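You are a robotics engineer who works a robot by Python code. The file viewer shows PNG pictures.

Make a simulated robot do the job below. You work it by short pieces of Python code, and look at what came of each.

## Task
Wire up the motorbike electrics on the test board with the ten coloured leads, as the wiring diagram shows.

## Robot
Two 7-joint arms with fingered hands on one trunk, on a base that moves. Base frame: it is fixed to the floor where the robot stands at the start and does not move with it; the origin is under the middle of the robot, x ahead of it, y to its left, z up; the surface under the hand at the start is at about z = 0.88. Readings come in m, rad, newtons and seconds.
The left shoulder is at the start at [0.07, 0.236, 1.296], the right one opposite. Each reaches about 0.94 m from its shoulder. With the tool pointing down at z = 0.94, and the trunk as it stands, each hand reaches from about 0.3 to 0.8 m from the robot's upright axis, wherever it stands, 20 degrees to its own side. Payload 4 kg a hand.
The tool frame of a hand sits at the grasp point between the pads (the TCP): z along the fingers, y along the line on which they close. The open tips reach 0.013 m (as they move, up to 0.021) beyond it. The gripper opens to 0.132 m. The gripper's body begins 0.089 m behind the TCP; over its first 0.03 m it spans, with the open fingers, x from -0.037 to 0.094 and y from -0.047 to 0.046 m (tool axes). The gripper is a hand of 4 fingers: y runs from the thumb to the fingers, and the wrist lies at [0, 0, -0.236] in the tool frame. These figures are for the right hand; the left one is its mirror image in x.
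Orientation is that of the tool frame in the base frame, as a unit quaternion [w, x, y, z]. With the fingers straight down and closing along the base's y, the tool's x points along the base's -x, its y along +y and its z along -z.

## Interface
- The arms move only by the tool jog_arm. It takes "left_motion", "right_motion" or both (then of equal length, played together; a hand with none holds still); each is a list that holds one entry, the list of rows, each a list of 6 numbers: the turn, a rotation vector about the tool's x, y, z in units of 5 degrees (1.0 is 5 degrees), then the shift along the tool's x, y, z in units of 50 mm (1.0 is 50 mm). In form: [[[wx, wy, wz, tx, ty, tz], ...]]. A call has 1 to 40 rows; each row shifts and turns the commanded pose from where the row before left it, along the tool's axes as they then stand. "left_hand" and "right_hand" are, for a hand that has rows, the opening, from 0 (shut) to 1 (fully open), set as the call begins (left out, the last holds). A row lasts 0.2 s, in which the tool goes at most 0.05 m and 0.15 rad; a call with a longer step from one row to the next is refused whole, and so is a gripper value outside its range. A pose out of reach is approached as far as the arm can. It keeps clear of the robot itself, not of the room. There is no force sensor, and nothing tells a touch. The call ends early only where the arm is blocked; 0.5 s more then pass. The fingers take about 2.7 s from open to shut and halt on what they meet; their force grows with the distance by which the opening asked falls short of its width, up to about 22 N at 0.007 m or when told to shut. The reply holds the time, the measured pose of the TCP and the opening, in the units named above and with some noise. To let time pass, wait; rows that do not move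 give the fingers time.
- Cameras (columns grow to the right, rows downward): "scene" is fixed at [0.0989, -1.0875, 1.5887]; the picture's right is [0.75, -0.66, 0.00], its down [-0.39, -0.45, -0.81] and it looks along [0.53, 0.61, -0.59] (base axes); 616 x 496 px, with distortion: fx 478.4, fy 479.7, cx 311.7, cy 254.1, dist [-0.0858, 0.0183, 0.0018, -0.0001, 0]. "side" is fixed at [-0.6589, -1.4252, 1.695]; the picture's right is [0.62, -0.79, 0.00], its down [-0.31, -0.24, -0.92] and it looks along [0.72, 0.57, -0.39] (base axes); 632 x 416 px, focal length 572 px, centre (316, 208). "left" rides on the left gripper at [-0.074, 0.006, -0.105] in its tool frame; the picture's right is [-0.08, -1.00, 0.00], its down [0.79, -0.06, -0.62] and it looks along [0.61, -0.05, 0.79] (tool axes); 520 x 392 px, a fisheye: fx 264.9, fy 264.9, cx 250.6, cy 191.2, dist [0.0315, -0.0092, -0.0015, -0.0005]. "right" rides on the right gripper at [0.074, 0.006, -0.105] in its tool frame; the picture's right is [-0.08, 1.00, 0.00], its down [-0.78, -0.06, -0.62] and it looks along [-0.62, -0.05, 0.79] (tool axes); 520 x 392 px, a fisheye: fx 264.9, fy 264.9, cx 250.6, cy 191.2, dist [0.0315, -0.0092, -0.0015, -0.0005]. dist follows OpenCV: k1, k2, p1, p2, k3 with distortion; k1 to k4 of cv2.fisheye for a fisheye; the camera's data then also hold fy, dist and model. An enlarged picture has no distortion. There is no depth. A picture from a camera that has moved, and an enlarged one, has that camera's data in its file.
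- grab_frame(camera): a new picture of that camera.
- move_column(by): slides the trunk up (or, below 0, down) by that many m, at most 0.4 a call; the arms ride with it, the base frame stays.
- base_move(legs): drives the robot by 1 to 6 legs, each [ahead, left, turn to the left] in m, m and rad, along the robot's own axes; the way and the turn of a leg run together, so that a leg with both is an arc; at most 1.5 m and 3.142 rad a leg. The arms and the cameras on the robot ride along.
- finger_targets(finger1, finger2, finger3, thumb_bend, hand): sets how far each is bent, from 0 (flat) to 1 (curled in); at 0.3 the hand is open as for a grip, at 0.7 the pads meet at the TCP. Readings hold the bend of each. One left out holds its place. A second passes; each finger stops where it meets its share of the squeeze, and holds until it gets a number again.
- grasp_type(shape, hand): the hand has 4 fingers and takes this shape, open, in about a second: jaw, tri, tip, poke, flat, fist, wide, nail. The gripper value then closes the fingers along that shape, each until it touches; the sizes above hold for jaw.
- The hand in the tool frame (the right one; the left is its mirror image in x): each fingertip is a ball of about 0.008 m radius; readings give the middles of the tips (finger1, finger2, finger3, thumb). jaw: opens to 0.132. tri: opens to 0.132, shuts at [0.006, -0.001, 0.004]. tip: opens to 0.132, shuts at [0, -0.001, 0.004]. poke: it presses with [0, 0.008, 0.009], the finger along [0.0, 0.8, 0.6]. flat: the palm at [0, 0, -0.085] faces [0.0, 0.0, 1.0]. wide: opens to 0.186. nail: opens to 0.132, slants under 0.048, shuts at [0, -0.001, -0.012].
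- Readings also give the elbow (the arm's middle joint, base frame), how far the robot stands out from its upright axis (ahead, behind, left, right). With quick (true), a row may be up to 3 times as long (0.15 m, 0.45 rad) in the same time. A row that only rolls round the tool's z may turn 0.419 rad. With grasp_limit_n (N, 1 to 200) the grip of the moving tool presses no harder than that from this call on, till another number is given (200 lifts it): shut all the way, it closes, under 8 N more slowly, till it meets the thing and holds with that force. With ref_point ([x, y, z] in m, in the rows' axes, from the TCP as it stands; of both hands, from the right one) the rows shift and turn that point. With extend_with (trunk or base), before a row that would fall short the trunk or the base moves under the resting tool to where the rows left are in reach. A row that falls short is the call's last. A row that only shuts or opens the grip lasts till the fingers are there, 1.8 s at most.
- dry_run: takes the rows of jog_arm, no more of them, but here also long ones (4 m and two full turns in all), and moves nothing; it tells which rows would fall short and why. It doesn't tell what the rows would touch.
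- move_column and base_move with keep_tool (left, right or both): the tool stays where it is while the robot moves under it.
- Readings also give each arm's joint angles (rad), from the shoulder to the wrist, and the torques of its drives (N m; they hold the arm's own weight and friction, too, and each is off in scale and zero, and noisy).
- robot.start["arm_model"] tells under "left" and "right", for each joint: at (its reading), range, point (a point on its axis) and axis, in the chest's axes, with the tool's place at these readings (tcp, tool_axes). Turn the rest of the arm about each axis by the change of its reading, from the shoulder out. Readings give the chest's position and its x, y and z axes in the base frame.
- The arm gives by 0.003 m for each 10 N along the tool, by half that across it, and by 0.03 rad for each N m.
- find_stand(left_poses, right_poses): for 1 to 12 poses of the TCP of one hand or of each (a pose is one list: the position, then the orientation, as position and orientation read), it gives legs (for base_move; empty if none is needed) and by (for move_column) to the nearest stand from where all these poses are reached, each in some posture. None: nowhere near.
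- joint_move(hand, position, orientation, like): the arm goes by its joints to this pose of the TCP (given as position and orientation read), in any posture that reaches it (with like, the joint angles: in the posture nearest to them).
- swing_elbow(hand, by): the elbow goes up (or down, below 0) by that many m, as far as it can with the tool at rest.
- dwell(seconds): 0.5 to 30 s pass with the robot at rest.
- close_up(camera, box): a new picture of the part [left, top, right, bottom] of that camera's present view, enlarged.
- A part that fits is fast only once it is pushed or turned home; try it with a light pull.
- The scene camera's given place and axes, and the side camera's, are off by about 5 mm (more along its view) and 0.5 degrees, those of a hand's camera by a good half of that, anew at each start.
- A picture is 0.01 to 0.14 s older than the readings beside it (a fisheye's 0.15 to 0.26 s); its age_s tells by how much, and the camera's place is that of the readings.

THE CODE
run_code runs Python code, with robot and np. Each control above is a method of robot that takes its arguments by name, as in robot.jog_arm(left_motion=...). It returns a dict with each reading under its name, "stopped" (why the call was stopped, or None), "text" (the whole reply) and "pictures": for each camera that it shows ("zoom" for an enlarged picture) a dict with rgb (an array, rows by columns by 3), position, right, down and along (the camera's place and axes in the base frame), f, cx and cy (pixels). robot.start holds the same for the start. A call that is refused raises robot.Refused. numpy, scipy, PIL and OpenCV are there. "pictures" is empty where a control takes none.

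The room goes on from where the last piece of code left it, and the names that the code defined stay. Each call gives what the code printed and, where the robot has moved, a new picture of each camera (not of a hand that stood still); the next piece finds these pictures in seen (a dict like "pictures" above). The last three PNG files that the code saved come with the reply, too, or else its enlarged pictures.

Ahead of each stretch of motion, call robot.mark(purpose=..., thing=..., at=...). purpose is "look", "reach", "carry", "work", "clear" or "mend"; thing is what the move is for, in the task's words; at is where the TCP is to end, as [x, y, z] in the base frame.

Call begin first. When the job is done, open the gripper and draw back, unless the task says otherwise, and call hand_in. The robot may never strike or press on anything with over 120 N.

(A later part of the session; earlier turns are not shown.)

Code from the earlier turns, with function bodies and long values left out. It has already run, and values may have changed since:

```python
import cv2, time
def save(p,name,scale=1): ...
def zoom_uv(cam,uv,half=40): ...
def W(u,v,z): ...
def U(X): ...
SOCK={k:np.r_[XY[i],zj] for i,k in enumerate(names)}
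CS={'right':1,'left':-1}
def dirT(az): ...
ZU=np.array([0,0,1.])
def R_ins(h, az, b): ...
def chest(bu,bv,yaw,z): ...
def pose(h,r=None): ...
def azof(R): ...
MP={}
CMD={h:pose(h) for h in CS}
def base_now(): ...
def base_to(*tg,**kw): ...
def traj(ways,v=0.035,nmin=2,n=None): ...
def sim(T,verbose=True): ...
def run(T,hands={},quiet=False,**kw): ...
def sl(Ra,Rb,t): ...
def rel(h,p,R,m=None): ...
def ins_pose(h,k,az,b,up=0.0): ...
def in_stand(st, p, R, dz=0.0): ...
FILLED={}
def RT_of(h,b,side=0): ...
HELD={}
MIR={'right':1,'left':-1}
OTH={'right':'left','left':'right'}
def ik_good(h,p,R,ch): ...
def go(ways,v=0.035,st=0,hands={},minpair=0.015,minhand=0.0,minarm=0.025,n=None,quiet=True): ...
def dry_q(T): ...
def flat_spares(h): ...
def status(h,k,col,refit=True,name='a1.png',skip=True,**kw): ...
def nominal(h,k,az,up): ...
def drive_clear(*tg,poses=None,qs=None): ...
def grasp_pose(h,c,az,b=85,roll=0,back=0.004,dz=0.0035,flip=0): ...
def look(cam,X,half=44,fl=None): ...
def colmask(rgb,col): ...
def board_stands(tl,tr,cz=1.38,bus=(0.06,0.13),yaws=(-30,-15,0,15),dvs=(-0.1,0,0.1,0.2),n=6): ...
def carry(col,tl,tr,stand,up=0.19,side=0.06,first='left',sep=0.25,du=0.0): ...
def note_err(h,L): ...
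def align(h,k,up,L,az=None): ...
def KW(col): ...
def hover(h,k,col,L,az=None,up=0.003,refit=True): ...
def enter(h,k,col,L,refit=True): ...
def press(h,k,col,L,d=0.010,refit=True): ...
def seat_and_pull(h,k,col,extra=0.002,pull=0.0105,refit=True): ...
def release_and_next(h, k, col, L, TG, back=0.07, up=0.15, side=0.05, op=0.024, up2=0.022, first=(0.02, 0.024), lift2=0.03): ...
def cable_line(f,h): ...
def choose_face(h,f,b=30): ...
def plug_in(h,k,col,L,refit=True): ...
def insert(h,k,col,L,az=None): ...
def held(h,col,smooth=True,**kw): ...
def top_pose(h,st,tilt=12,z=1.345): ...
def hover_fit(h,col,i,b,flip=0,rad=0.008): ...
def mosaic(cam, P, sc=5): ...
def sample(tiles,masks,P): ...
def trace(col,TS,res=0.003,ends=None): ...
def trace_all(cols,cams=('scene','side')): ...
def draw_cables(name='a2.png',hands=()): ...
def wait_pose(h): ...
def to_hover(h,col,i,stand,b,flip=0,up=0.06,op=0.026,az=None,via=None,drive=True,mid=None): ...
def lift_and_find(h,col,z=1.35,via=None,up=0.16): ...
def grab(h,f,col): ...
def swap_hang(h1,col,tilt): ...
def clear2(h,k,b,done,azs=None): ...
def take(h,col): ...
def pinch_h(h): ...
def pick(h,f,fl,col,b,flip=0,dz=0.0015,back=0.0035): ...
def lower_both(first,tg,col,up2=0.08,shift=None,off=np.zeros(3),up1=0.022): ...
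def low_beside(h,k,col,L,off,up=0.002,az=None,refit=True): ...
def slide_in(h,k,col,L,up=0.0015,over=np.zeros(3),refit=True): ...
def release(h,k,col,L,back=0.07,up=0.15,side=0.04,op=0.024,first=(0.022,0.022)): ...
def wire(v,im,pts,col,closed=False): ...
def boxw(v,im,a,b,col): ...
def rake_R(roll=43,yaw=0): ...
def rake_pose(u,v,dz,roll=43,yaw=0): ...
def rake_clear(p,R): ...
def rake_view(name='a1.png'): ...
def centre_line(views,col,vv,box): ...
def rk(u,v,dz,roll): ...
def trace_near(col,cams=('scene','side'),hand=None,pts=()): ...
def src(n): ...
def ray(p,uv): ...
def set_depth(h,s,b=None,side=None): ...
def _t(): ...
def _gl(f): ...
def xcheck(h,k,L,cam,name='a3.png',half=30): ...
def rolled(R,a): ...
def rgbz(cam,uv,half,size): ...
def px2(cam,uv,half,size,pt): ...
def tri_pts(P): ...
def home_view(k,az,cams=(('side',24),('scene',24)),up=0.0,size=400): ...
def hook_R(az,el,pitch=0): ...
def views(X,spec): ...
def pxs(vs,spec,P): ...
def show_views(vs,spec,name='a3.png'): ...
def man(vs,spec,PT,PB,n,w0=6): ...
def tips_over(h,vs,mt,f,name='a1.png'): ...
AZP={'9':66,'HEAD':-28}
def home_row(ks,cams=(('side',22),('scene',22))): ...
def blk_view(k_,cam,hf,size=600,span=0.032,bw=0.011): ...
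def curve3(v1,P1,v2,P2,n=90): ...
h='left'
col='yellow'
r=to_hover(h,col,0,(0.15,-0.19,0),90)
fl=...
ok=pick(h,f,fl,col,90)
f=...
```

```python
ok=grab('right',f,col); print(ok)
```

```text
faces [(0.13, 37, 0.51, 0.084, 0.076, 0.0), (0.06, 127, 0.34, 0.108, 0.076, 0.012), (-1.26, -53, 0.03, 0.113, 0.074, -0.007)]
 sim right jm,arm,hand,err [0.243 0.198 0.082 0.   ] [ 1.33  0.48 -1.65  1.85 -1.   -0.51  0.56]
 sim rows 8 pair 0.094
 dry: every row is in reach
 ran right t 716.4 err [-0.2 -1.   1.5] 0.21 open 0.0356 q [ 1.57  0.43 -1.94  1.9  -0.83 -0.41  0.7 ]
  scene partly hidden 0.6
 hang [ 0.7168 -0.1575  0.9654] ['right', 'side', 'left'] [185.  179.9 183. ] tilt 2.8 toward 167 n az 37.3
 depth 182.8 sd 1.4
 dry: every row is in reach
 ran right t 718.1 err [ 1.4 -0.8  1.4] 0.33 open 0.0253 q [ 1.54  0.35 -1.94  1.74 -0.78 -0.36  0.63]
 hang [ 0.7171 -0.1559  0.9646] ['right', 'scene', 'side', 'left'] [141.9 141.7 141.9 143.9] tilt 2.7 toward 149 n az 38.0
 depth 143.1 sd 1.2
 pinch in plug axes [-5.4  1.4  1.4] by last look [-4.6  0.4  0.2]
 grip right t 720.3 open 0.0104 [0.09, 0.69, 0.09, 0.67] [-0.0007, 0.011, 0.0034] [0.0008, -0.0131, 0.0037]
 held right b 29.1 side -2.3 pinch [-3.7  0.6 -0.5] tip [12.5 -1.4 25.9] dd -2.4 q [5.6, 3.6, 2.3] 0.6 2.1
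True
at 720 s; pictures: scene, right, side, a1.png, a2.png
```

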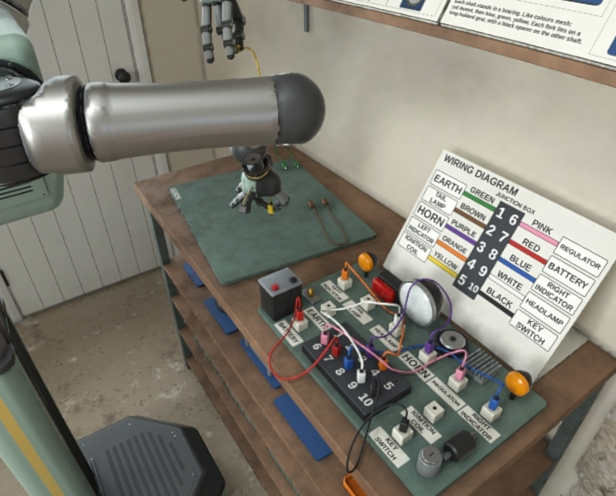

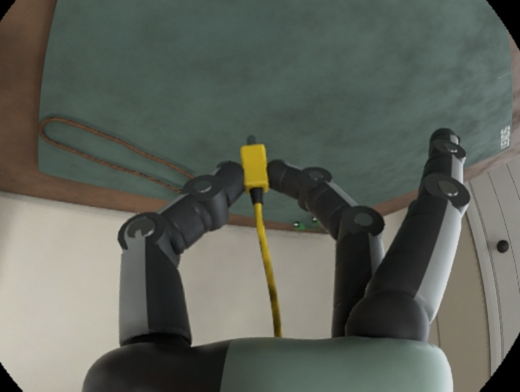

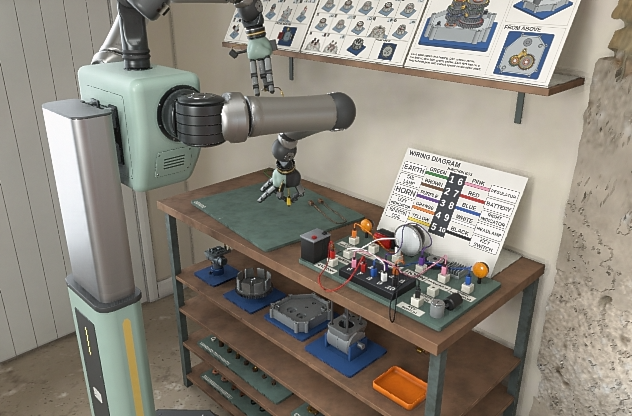

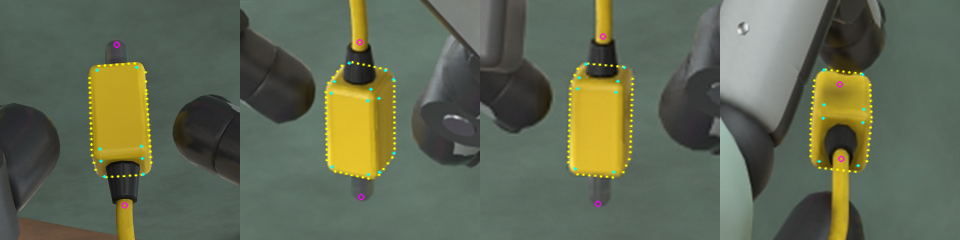

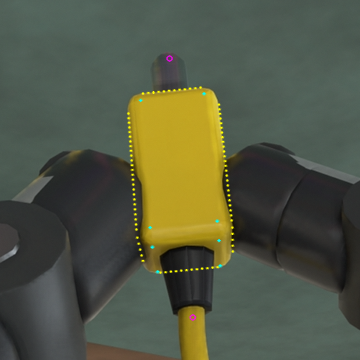

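```python
fA=swap_hang('left',col,55)
```

```text
sim right jm,arm,hand,err [0.256 0.161 0.081 0.   ] [ 2.39  0.41 -1.95  1.73 -1.21  0.64  0.5 ]
 sim left jm,arm,hand,err [0.252 0.161 0.105 0.   ] [ 0.96  0.72 -1.42  1.95 -0.38 -0.45 -0.35]
 sim rows 17 pair 0.048
 span 0.371 0.382
 dry: every row is in reach
 ran right t 724.3 err [1.2 0.7 1.9] 0.22 open 0.0104 q [ 2.37  0.41 -1.91  1.73 -1.24  0.63  0.5 ]
 ran left t 724.3 err [ 0.7 -0.6 -0.6] 0.01 open 0.0097 q [ 1.5   0.63 -2.14  1.96  0.   -0.42 -0.06]
 grip left t 727.1 open 0.0496 [0.02, 0.55, 0.02, 0.55] [0.0001, 0.0334, 0.0052] [0.0, -0.0328, 0.0044]
 cands [(144, 15, 62), (351, 16, 60), (376, 15, 57), (480, 17, 40)]
 hang [ 0.6794 -0.2163  0.9747] ['scene', 'side', 'left', 'right'] [0.36, 0.48, 1.09, 0.56] tilt 14.5 toward -146 n az 62.1
at 732 s; pictures: scene, right, left, side, a1.png
```

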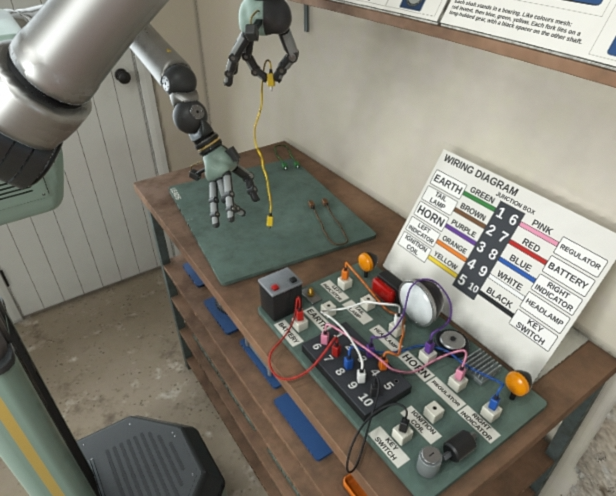

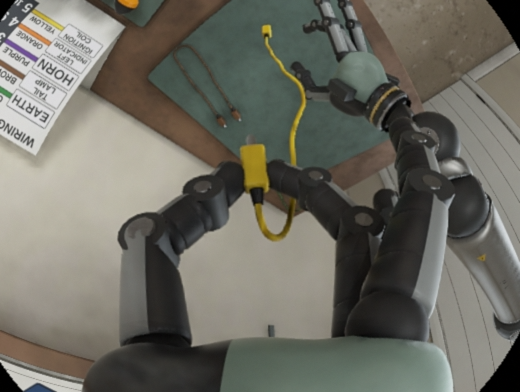

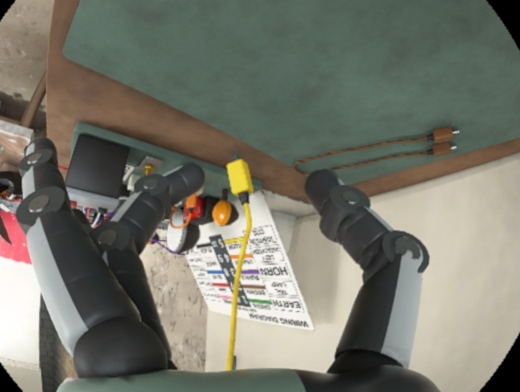

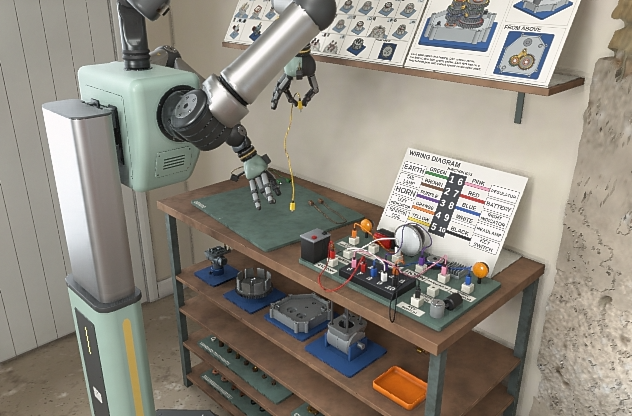

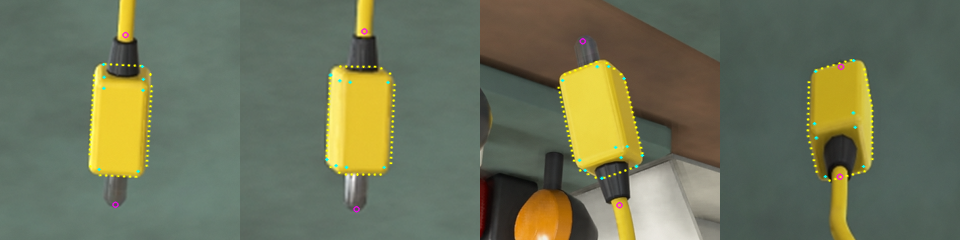

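```python
ok=grab('left',fA,col); print(ok)
```

```text
faces [(0.27, -29, 0.5, 0.058, 0.083, 0.008), (0.22, -118, 0.47, 0.136, 0.085, 0.025), (-1.31, 62, 0.06, -0.039, 0.082, -0.009)]
 sim left jm,arm,hand,err [0.449 0.25  0.091 0.   ] [ 1.35  0.55 -1.64  1.96 -1.02 -0.42  0.82]
 sim rows 9 pair 0.069
 dry: every row is in reach
 ran left t 733.7 err [ 0.2 -0.4 -0.3] 0.25 open 0.0363 q [ 1.66  0.47 -2.04  1.99 -0.73 -0.32  0.96]
 hang [ 0.6791 -0.2163  0.9746] ['left', 'scene', 'side', 'right'] [171.2 170.8 170.9 170.1] tilt 14.7 toward -148 n az 57.7
 depth 170.6 sd 0.7
 dry: every row is in reach
 ran left t 735.6 err [-0.8 -0.8 -2. ] 0.19 open 0.0265 q [ 1.63  0.41 -2.04  1.83 -0.68 -0.22  0.85]
 hang [ 0.6776 -0.2138  0.9736] ['left'] [132.6] tilt 15.7 toward -155 n az 57.0
 depth 130.6 sd 4.0
 pinch in plug axes [-3.7  0.7 -1. ] by last look [-2.1 -0.9  0.2]
 grip left t 736.9 open 0.0098 [0.05, 0.69, 0.05, 0.66] [-0.0001, 0.0102, 0.0049] [0.0003, -0.0141, 0.0031]
 held left b 30.4 side -2.3 pinch [-2.9 -0.2 -1.5] tip [-13.4  -1.7  24.3] dd -0.7 q [5.4, 4.3, 2.0] 0.6 2.0
True
at 737 s; pictures: scene, left, side, a1.png, a2.png
```

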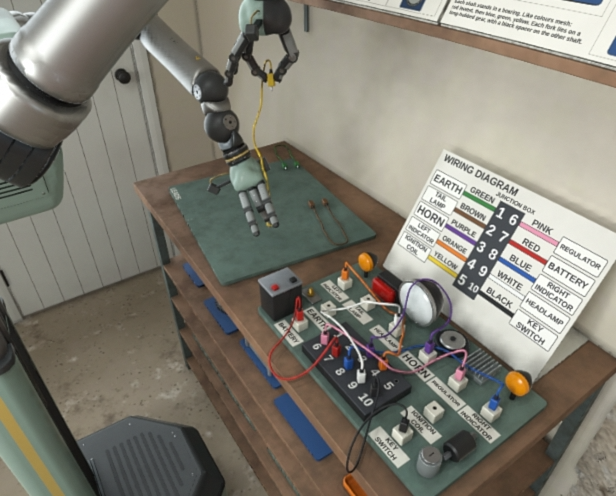

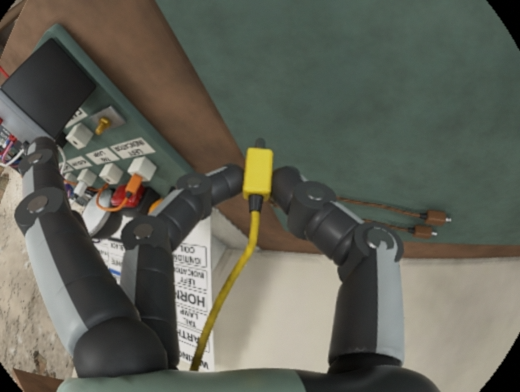

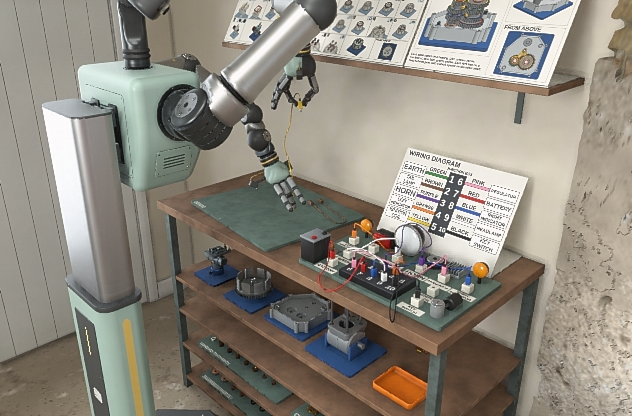

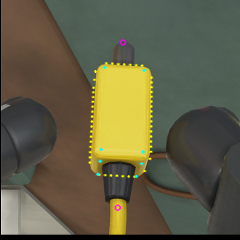

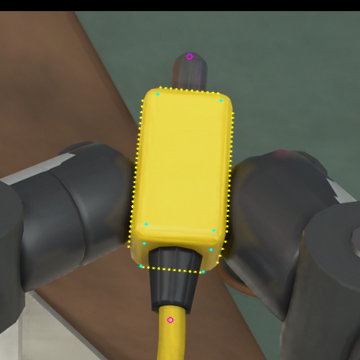

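```python
clear2('right','5',29,list(FILLED),azs=np.arange(80,111,5))
clear2('left','IGN',30,list(FILLED)+['5'],azs=np.arange(-30,41,10))
TL=('IGN',10); TR=('5',97); TG={'left':TL,'right':TR}
stand=board_stands(TL,TR,bus=(0.08,0.12,0.16),yaws=(-15,0,15),dvs=(0,0.06,0.12,0.18))
```

```text
right 5
  az     80   85   90   95  100  105  110
  stat   15   14   13   15   19   19   18
  plug    1    3    5    8   10    9    5
  stub   -2    2    5    9    8    5    2
  view   18   18   18   18   18   18   18
  push  -99  -39  -27  -19  -16  -13  -11
left IGN
  az    -30  -20  -10    0   10   20   30   40
  stat   -5    0    4    9   11   12   10   10
  plug   22   19   19   22   27   33   19    3
  stub   -1    7   13   17   17   16   16    3
  view   21   21   14   12   16   22   21   20
  push  -99  -99  -99  -99  -99  -99  -99  -99
(0.218, 0.27, [1.35, 1.41], (0.08, -0.84, 15))
(0.213, 0.27, [1.49, 1.58], (0.12, -0.83, 15))
(0.209, 0.22, [1.59, 1.44], (0.12, -0.74, 0))
(0.209, 0.27, [1.73, 1.62], (0.16, -0.88, 15))
(0.208, 0.27, [1.6, 1.45], (0.12, -0.89, 15))
(0.208, 0.22, [1.72, 1.61], (0.16, -0.74, 0))
at 737 s; pictures: none, as the robot has not moved
```

```python
for st_ in ((0.12,-0.70,0),(0.12,-0.74,0),(0.12,-0.78,5),(0.12,-0.80,10)):
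    ch_=chest(*st_,1.38); print(st_,[(k_,az_,[round(float(ik_good(h_,*ins_pose(h_,k_,az_,30,u_),ch_)[0]),2) for u_ in (0,0.17)]) for h_,k_,az_ in (('left','IGN',0),('left','IGN',10),('right','5',97))], 'wait',round(float(ik_good('left',W(0.66,-0.50,1.12),R_ins('left',-60,30),ch_)[0]),2))
def carry2(col,tg,stand,mids=None,side=0.06,at=None,go_=True):
    tg={h:in_stand(stand,*tg[h]) for h in CS}; st=base_now()
    w={h:[((CMD[h][0]+tg[h][0])/2-dirT(st[2]+90)*MIR[h]*side+(mids[h] if mids else 0),sl(CMD[h][1],tg[h][1],0.6)),tg[h]] for h in CS}
    T=traj(w,v=0.035); rep,pair=sim(T); span=max(np.linalg.norm(a[0]-b[0]) for a,b in zip(T['left'],T['right'])); print(' span',round(span,3))
    for h in CS:
        o=OTH[h]; print(' bearing of other plug from',h,[int(round((np.degrees(np.arctan2(*U(b[0]-a[0])[1::-1]))-np.degrees(np.arctan2(*U(a[1][:,1])[1::-1]))-90*(1 if h=='left' else -1)+180)%360-180)) for a,b in zip(T[h],T[o])])
    if not(go_ and dry_q(T) and pair>0.015 and span<0.365 and min(rep[h][2] for h in CS)>0.01 and min(rep[h][1] for h in CS)>0.03): return False
    robot.mark(purpose='carry',thing=col+' lead',at=[float(x) for x in at]); run(T)
    b=base_now(); legs=[(min(b[0],stand[0]),(b[1]+stand[1])/2,(b[2]+stand[2])/2),stand] if b[0]-stand[0]>0.05 else [stand]
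    if not drive_clear(*legs): return False
    base_to(*legs); return True
stand=(0.12,-0.76,4)
tg={'right':ins_pose('right','5',90,29,0.19),'left':(W(0.655,-0.46,1.15),R_ins('left',-68,30))}
carry2(col,tg,stand,mids={'right':W(0.03,0,0),'left':W(-0.02,-0.02,0)},go_=False)
```

```text
(0.12, -0.7, 0) [('IGN', 0, [0.38, 0.25]), ('IGN', 10, [0.34, 0.2]), ('5', 97, [0.59, 0.47])] wait 0.42
(0.12, -0.74, 0) [('IGN', 0, [0.26, 0.26]), ('IGN', 10, [0.35, 0.22]), ('5', 97, [0.59, 0.48])] wait 0.41
(0.12, -0.78, 5) [('IGN', 0, [0.26, 0.27]), ('IGN', 10, [0.4, 0.24]), ('5', 97, [0.61, 0.49])] wait 0.41
(0.12, -0.8, 10) [('IGN', 0, [0.29, 0.28]), ('IGN', 10, [0.4, 0.25]), ('5', 97, [0.62, 0.49])] wait 0.41
 sim right jm,arm,hand,err [0.267 0.126 0.126 0.   ] [ 1.72  0.54 -1.71  1.8  -0.98  0.22 -0.16]
 sim left jm,arm,hand,err [0.3   0.145 0.086 0.   ] [ 1.74  1.13 -1.65  1.79 -1.17  0.36 -0.5 ]
 sim rows 13 pair 0.064
 span 0.332
 bearing of other plug from right [41, 41, 39, 36, 33, 29, 25, 20, 14, 9, 3, 0, -2]
 bearing of other plug from left [-56, -50, -44, -39, -35, -31, -28, -26, -26, -25, -25, -24, -24]
at 737 s; pictures: none, as the robot has not moved
```

```python
tg={'right':ins_pose('right','5',90,29,0.19),'left':(W(0.65,-0.46,1.15),R_ins('left',-74,30))}
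ok=carry2(col,tg,stand,mids={'right':W(0.03,0,0),'left':W(-0.02,-0.02,0)},at=SOCK['5']+ZU*0.017); print(ok)
```

```text
sim right jm,arm,hand,err [0.267 0.126 0.126 0.   ] [ 1.72  0.54 -1.71  1.8  -0.98  0.22 -0.16]
 sim left jm,arm,hand,err [0.282 0.138 0.086 0.   ] [ 1.77  1.11 -1.69  1.75 -1.18  0.42 -0.61]
 sim rows 13 pair 0.064
 span 0.332
 bearing of other plug from right [41, 42, 40, 37, 33, 29, 25, 21, 15, 10, 4, 1, -1]
 bearing of other plug from left [-55, -49, -43, -37, -32, -27, -24, -22, -21, -20, -18, -17, -17]
 ran right t 740.8 err [ 1.4 -2.   1.3] 0.21 open 0.0104 q [ 1.95  0.5  -2.01  1.84 -0.72  0.31 -0.05]
 ran left t 740.8 err [ 1.2 -0.7  0. ] 0.34 open 0.0104 q [ 2.12  1.07 -2.17  1.81 -0.93  0.52 -0.5 ]
 drive clearance 0.138 max base u 0.15
base [ 0.116 -0.753  3.883] None t 744.2
True
at 744 s; pictures: scene, right, left, side
```

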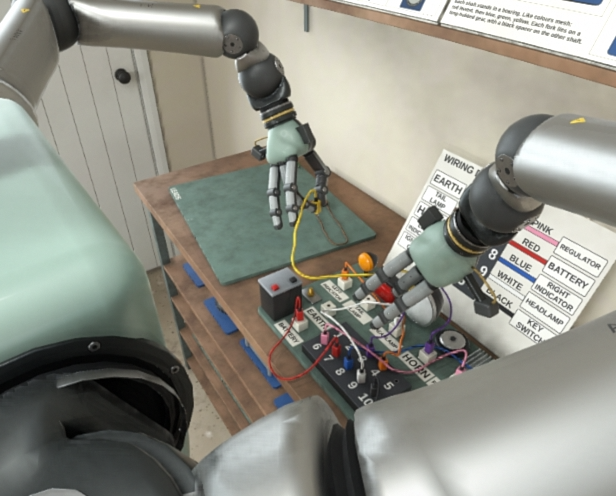

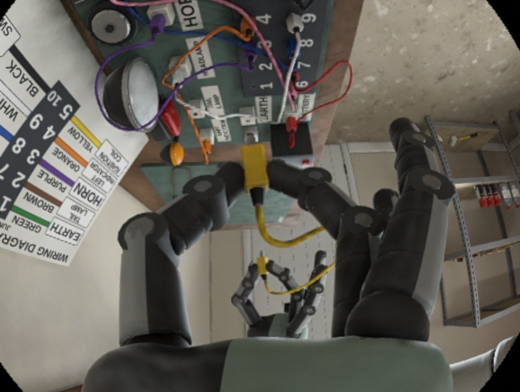

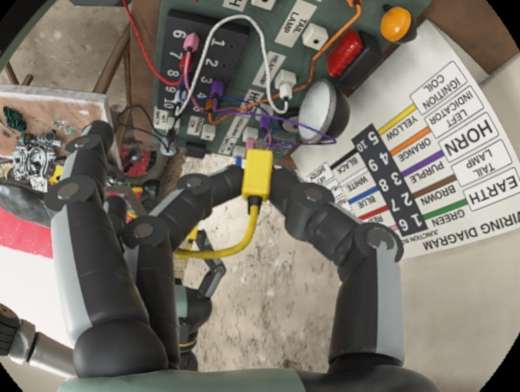

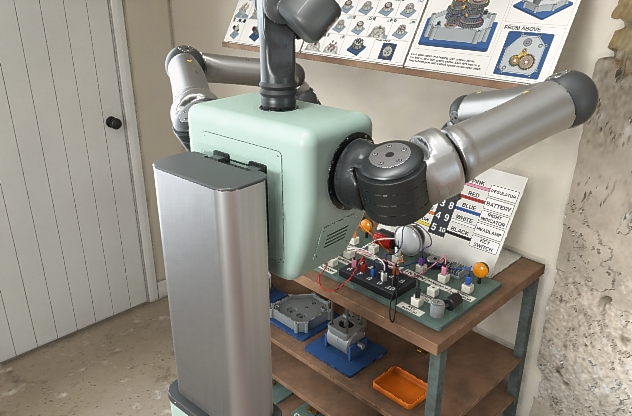

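```python
def lower2(first,k,az,col,wait,off=np.zeros(3),up1=0.022):
    for h in CS: flat_spares(h)
    for h in CS:
        for i in range(2): held(h,col,verbose=i==1,**KW(col))
    p1,R1=nominal(first,k,az,up1); t1=rel(first,p1+off,R1,pose(first))
    return go({first:[(t1[0]+ZU*0.05,t1[1]),t1],OTH[first]:[wait]},v=0.03,st=2,quiet=False)
r=lower2('right','5',97,col,(W(0.65,-0.485,1.11),R_ins('left',-74,30)))
if r is not None:
    L=status('right','5',col,skip=False); print({h_:np.round(np.array(HELD[h_]['ds'])*1000,1) for h_ in CS})
```

```text
held right b 29.7 side -3.0 pinch [-4.1  0.5  0.3] tip [12.2 -1.8 26.4] dd -0.8 q [2.9, 4.1, 2.9] 0.8 1.5
 held left b 29.7 side -4.0 pinch [-2.1 -0.4 -1.5] tip [-12.8  -2.2  23.8] dd -0.2 q [3.4, 2.4, 2.0] 0.7 1.9
 sim right jm,arm,hand,err [0.52  0.176 0.038 0.   ] [ 1.33  0.5  -1.64  1.57 -0.95  0.08 -0.6 ]
 sim left jm,arm,hand,err [0.366 0.2   0.128 0.   ] [ 1.67  1.07 -1.68  1.78 -1.1   0.34 -0.56]
 sim rows 10 pair 0.174
 ran right t 748.3 err [-1.3 -1.6  1.1] 0.36 open 0.1027 q [ 1.65  0.42 -2.14  1.65 -0.55  0.22 -0.35]
 ran left t 748.3 err [ 0.7 -2.4 -0.1] 0.4 open 0.1031 q [ 2.01  1.02 -2.16  1.83 -0.84  0.43 -0.46]
 held right b 29.5 side -2.8 pinch [-3.7  0.5 -0.4] tip [12.5 -1.7 25.8] dd -1.1 q [3.8, 3.5, 3.3] 0.7 1.4
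  5: up0 22.5 fwd -0.0 lat 1.5 up 22.5 tilt f0.0 l-3.1 holes 1 F 0.0
{'right': array([20.7, 20.7, 18.2, 19. , 18.9, 18.2]), 'left': array([16.5, 16.3, 16.2])}
at 748 s; pictures: scene, right, left, side, a1.png
```

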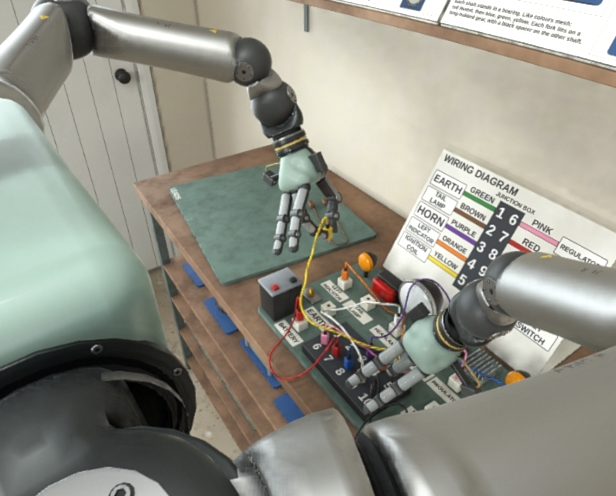

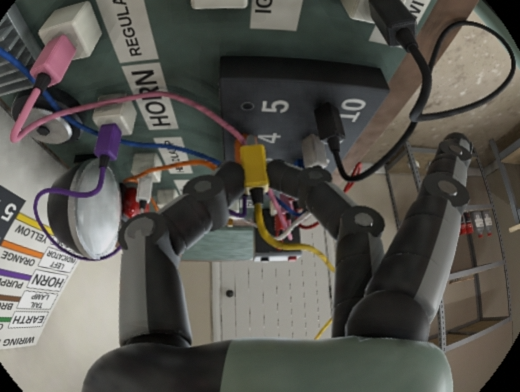

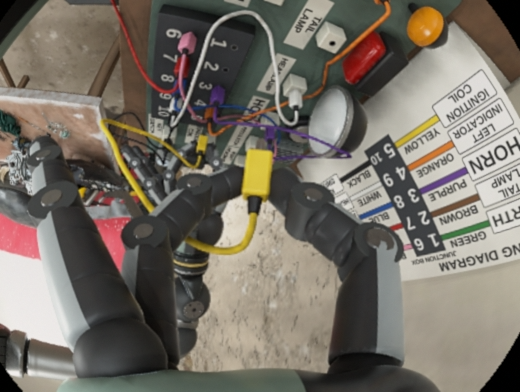

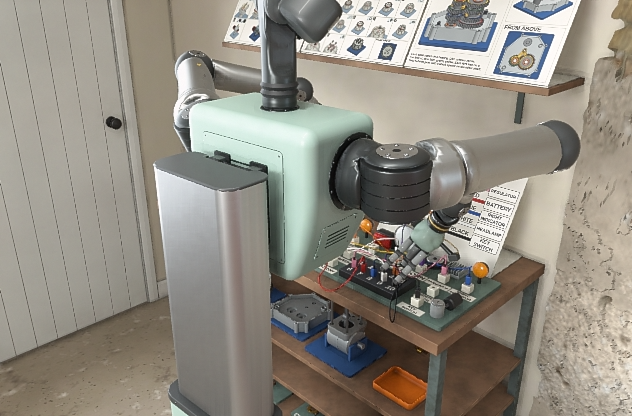

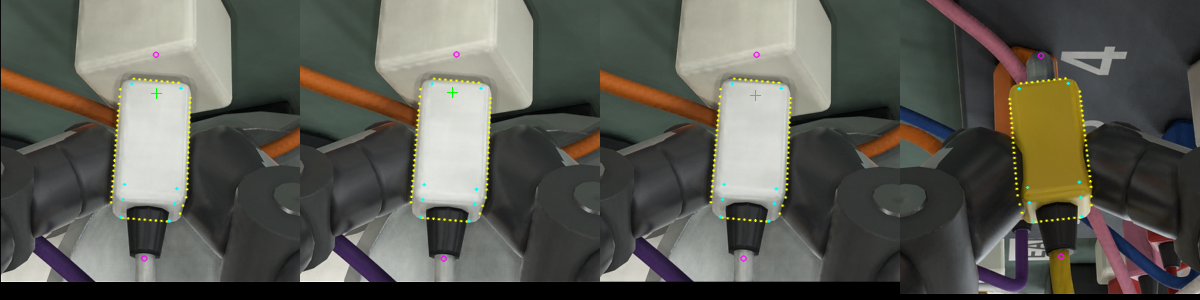

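```python
h='right'; k='5'; L=hover(h,k,col,L); print(np.round(np.array(HELD[h]['ds'])*1000,1))
save(zoom_uv(h,(256,150),70),'a2.png')
save(np.hstack([cv2.resize(look(c_,SOCK[k]+ZU*0.01,hf)['rgb'],sz) for c_,hf,sz in (('left',36,(500,500)),('scene',26,(620,500)),('side',24,(760,500)))]),'a3.png')
```

```text
held right b 29.7 side -1.5 pinch [-4.   0.3  0. ] tip [12.4 -1.4 26.2] dd -0.5 q [3.3, 2.4, 3.2] 0.7 1.0
  5: up0 2.3 fwd 0.1 lat -1.1 up 2.2 tilt f0.1 l1.1 holes 1 F 0.0
  errs [[-2.2, -1.5, 0.9], [-0.9, -1.0, -0.1]]
[20.7 20.7 18.2 19.  18.9 18.2 18.6]
at 750 s; pictures: scene, right, side, a1.png, a2.png, a3.png
```

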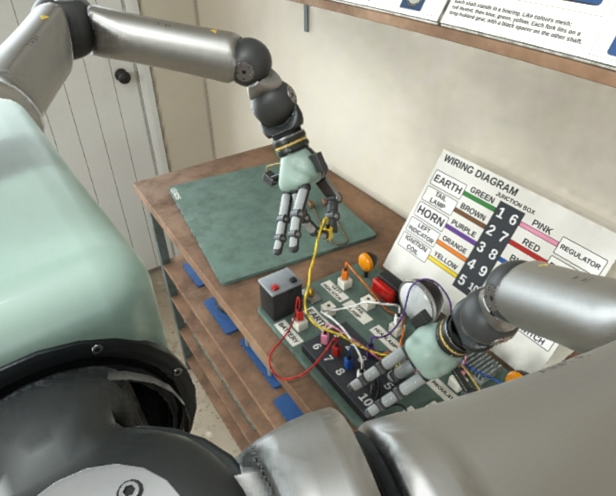

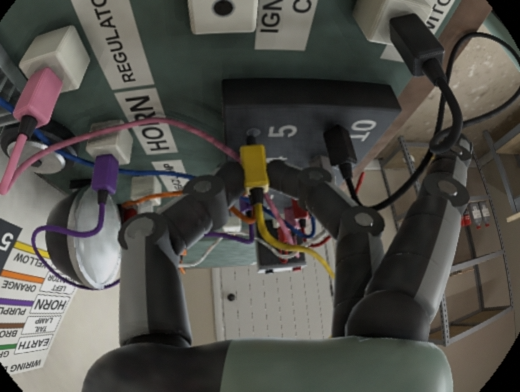

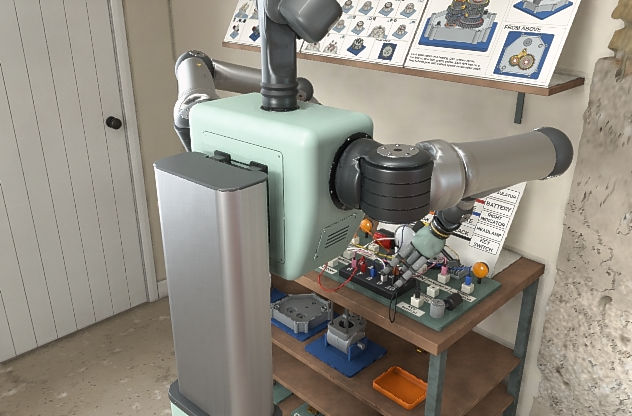

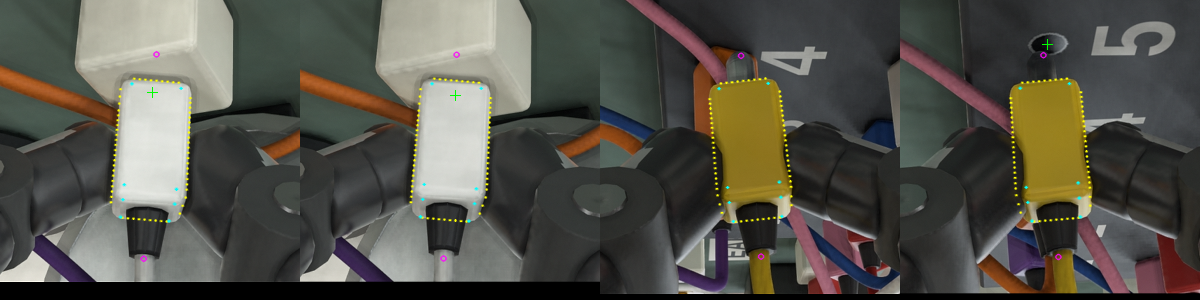

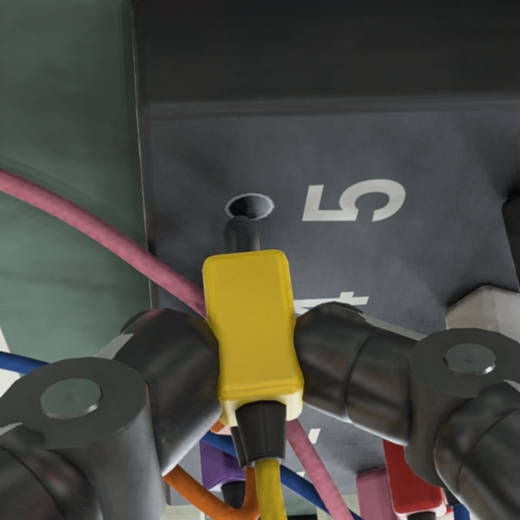

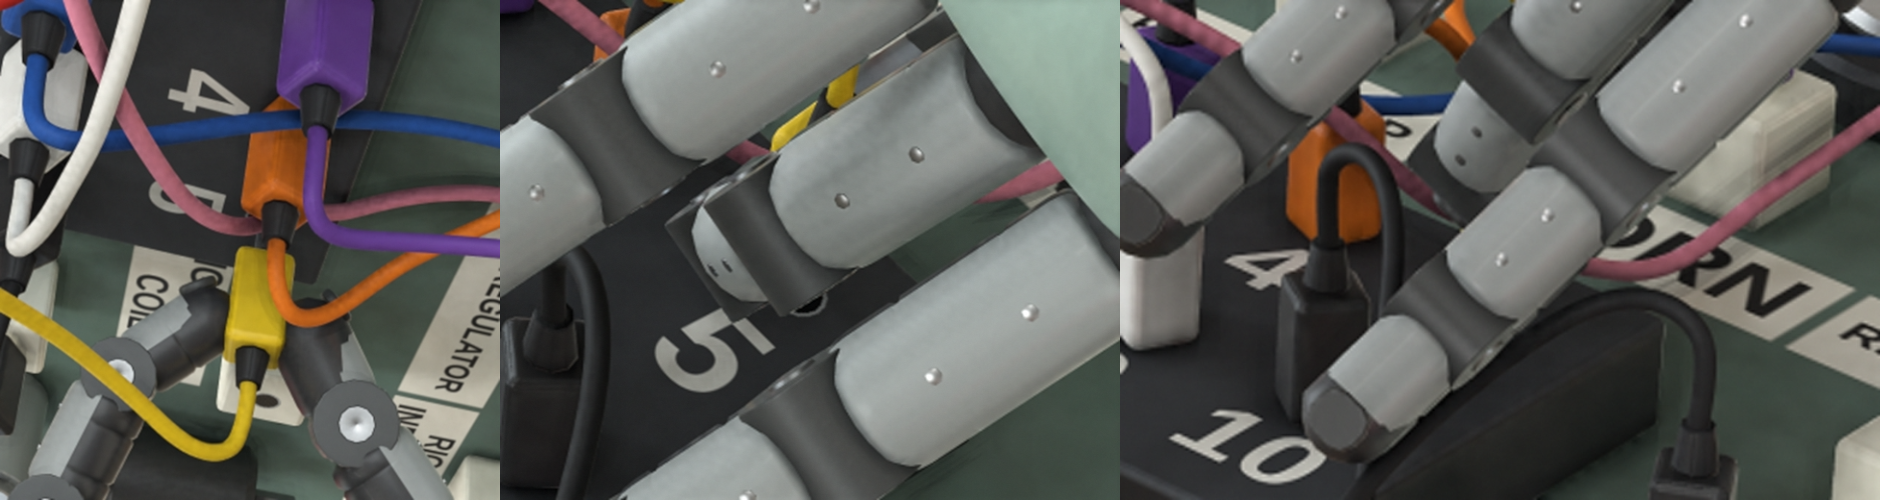

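```python
note_err(h,L); note_err(h,L); L,ok=plug_in(h,k,col,L); print(ok)
save(zoom_uv(h,(256,150),70),'a2.png')
```

```text
held right b 29.7 side -1.8 pinch [-3.4  0.7 -0.1] tip [12.2 -1.1 25.7] dd -0.6 q [4.1, 3.3, 2.6] 0.7 1.5
  5: up0 -2.0 fwd -0.5 lat 0.8 up -1.7 tilt f0.1 l0.3 holes 1 F 5.0
 held right b 30.0 side -2.1 pinch [-2.6  1.2 -0.5] tip [12.3 -0.7 24.7] dd -1.0 q [3.6, 3.4, 2.0] 0.7 1.3
  5: up0 -8.9 fwd 0.7 lat 0.3 up -9.4 tilt f-0.0 l-0.2 holes 1 F 12.4
  pressed 16.0
 held right b 30.0 side -2.6 pinch [-3.5  0.9 -0.3] tip [12.6 -1.2 25.6] dd -0.5 q [3.7, 3.9, 1.8] 0.7 1.3
  5: up0 -9.0 fwd -0.3 lat 0.1 up -8.8 tilt f-0.4 l-0.6 holes 1 F -0.1
True
at 754 s; pictures: scene, right, side, a1.png, a2.png
```

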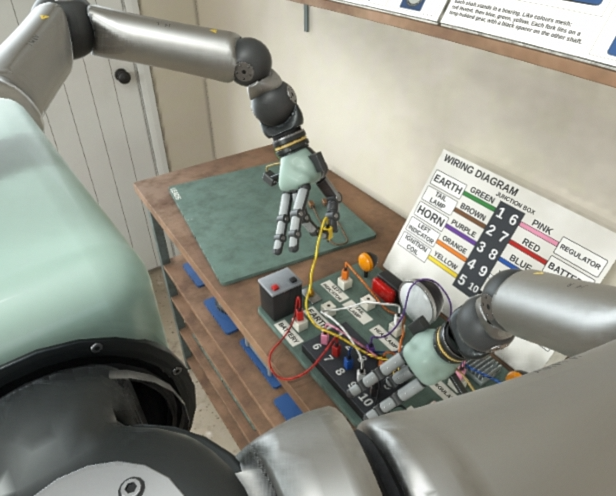

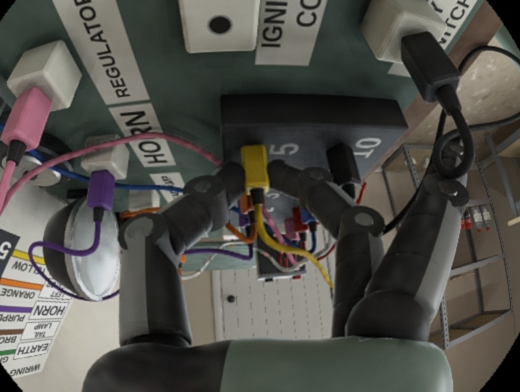

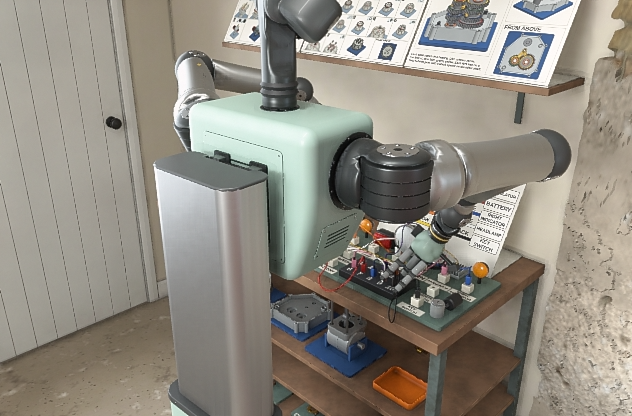

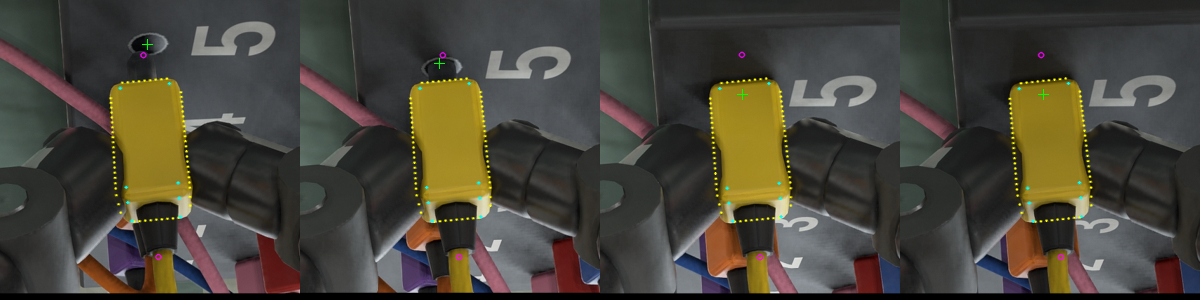

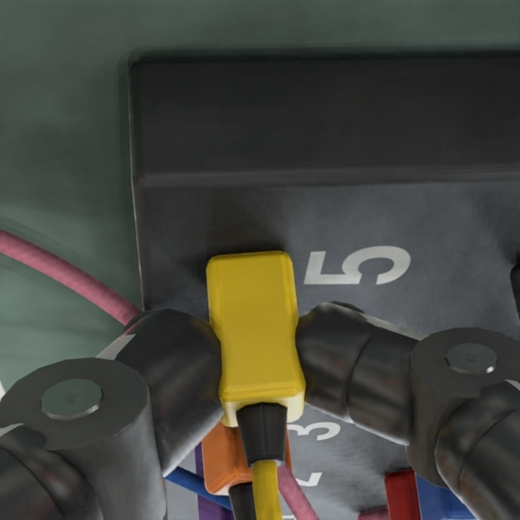

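```python
r=release('right','5',col,L,back=0.17,up=0.19,side=0.12,first=(0.006,0.055)); AZP['5']=97
h='left'; k='IGN'; held(h,col)
p_,R_=nominal(h,k,8,0.022); tg=rel(h,p_,R_,pose(h)); RL=CMD[h][1]
robot.mark(purpose='carry',thing='yellow plug to socket IGNITION COIL',at=[float(x) for x in SOCK[k]+ZU*0.017])
wl=[(W(0.635,-0.60,1.17),sl(RL,tg[1],0.3)),(W(0.65,-0.73,1.18),sl(RL,tg[1],0.7)),(W(0.685,-0.79,1.08),tg[1]),(tg[0]+W(0.004,0,0.035),tg[1]),tg]
r=go({h:wl},v=0.034,st=2,quiet=False) if r is not None else None
if r is not None:
    L=status(h,k,col,skip=False); print(np.round(np.array(HELD[h]['ds'])*1000,1))
    save(look('scene',W(0.66,-0.72,0.98),100)['rgb'],'a2.png'); save(look('right',W(0.66,-0.74,0.98),100)['rgb'],'a3.png')
```

```text
grip right t 754.8 open 0.0237 [0.01, 0.62, 0.01, 0.63] [-0.0004, 0.0202, 0.0056] [0.0, -0.0213, 0.0037]
 held left b 30.3 side -4.0 pinch [-2.7 -0.4 -0.6] tip [-12.5  -2.3  24.6] dd 1.0 q [2.0, 3.7, 1.9] 0.7 1.9
 sim left jm,arm,hand,err [0.191 0.195 0.031 0.   ] [ 1.53 -0.07 -1.95  1.56 -1.28 -0.56  1.74]
 sim rows 24 pair 0.089
 ran left t 765.3 err [-0.4 -0.3 -0.9] 0.3 open 0.1031 q [ 1.68 -0.15 -2.13  1.61 -1.14 -0.43  1.86]
 held left b 33.7 side -4.1 pinch [-2.9 -0.3  0.4] tip [-12.9  -2.4  24.6] dd 1.5 q [2.9, 3.4, 1.5] 0.8 1.0
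  IGN: up0 20.1 fwd -0.7 lat 3.0 up 20.5 tilt f-3.4 l4.2 holes 2 F 0.0
[16.5 16.3 16.2 17.1 16.9]
at 765 s; pictures: scene, right, left, side, a1.png, a2.png, a3.png
```

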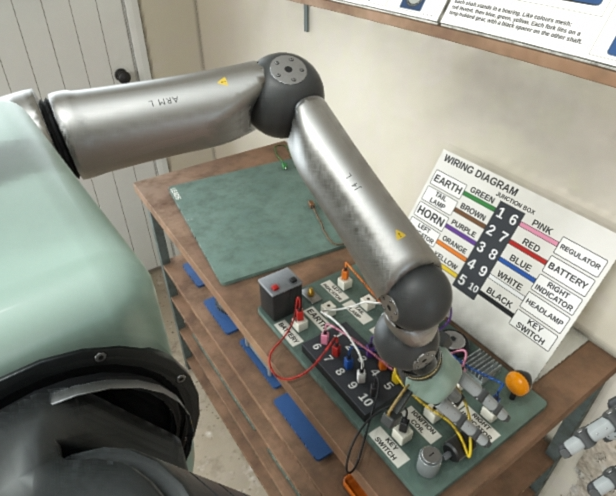

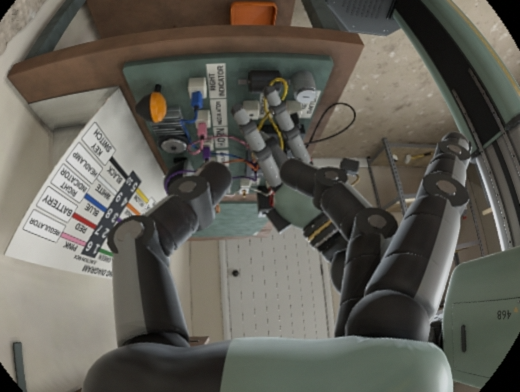

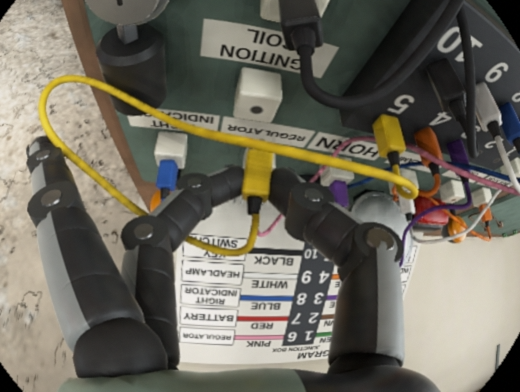

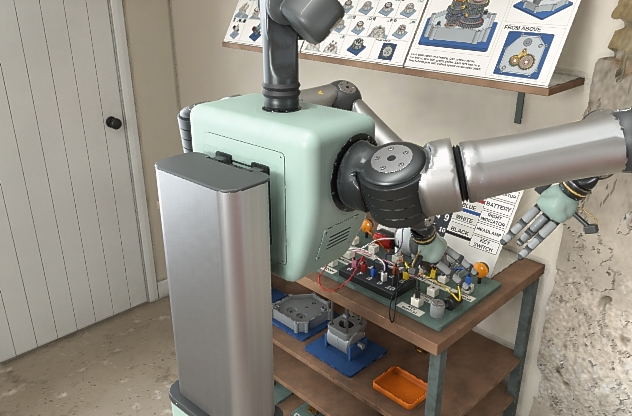

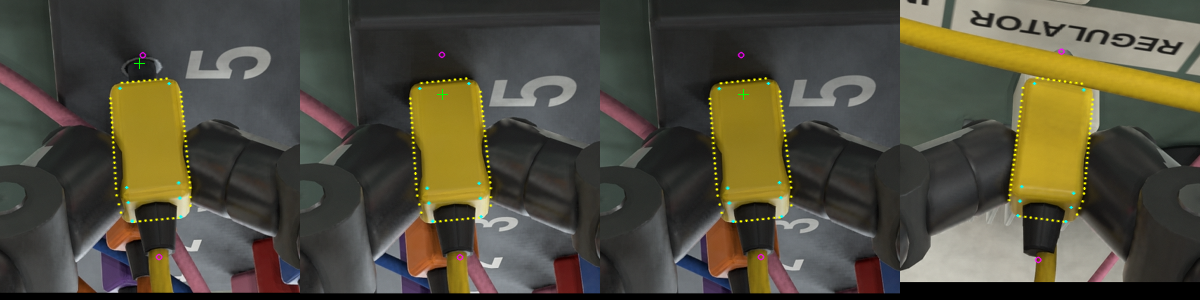

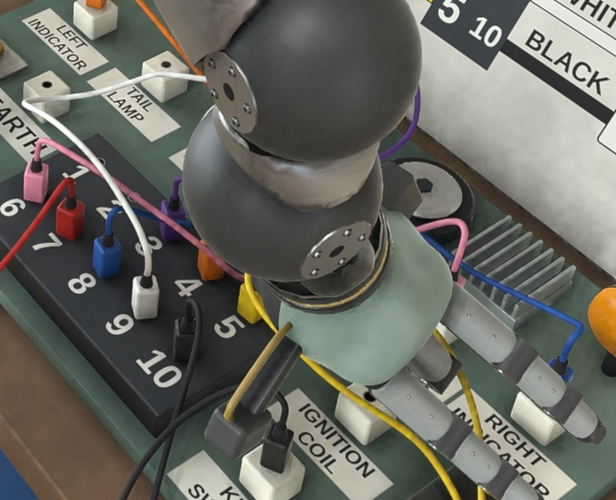

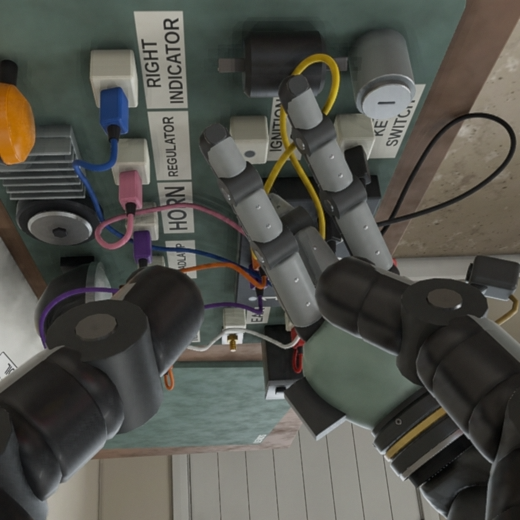

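```python
RT_=RT_of(h,30.5,-4.0); HELD[h].update(b=30.5,side=-4.0,R=RT_,c=np.array([-0.0127,-0.0023,0.0241])-RT_[:,0]*0.021)
L=status(h,k,col,skip=False,refit=False)
L=hover(h,k,col,L,refit=False)
save(zoom_uv(h,(256,150),70),'a2.png')
save(np.hstack([cv2.resize(look(c_,SOCK[k]+ZU*0.01,hf)['rgb'],sz) for c_,hf,sz in (('right',36,(500,500)),('scene',26,(620,500)),('side',24,(760,500)))]),'a3.png')
```

```text
IGN: up0 20.6 fwd -0.4 lat 2.9 up 20.9 tilt f-0.2 l4.2 holes 2 F 0.0
  IGN: up0 2.7 fwd 0.4 lat 1.1 up 2.4 tilt f-0.1 l0.1 holes 2 F 0.0
  errs [[-1.0, -2.0, -0.8], [-0.6, -0.9, -1.5]]
at 767 s; pictures: scene, left, side, a1.png, a2.png, a3.png
```

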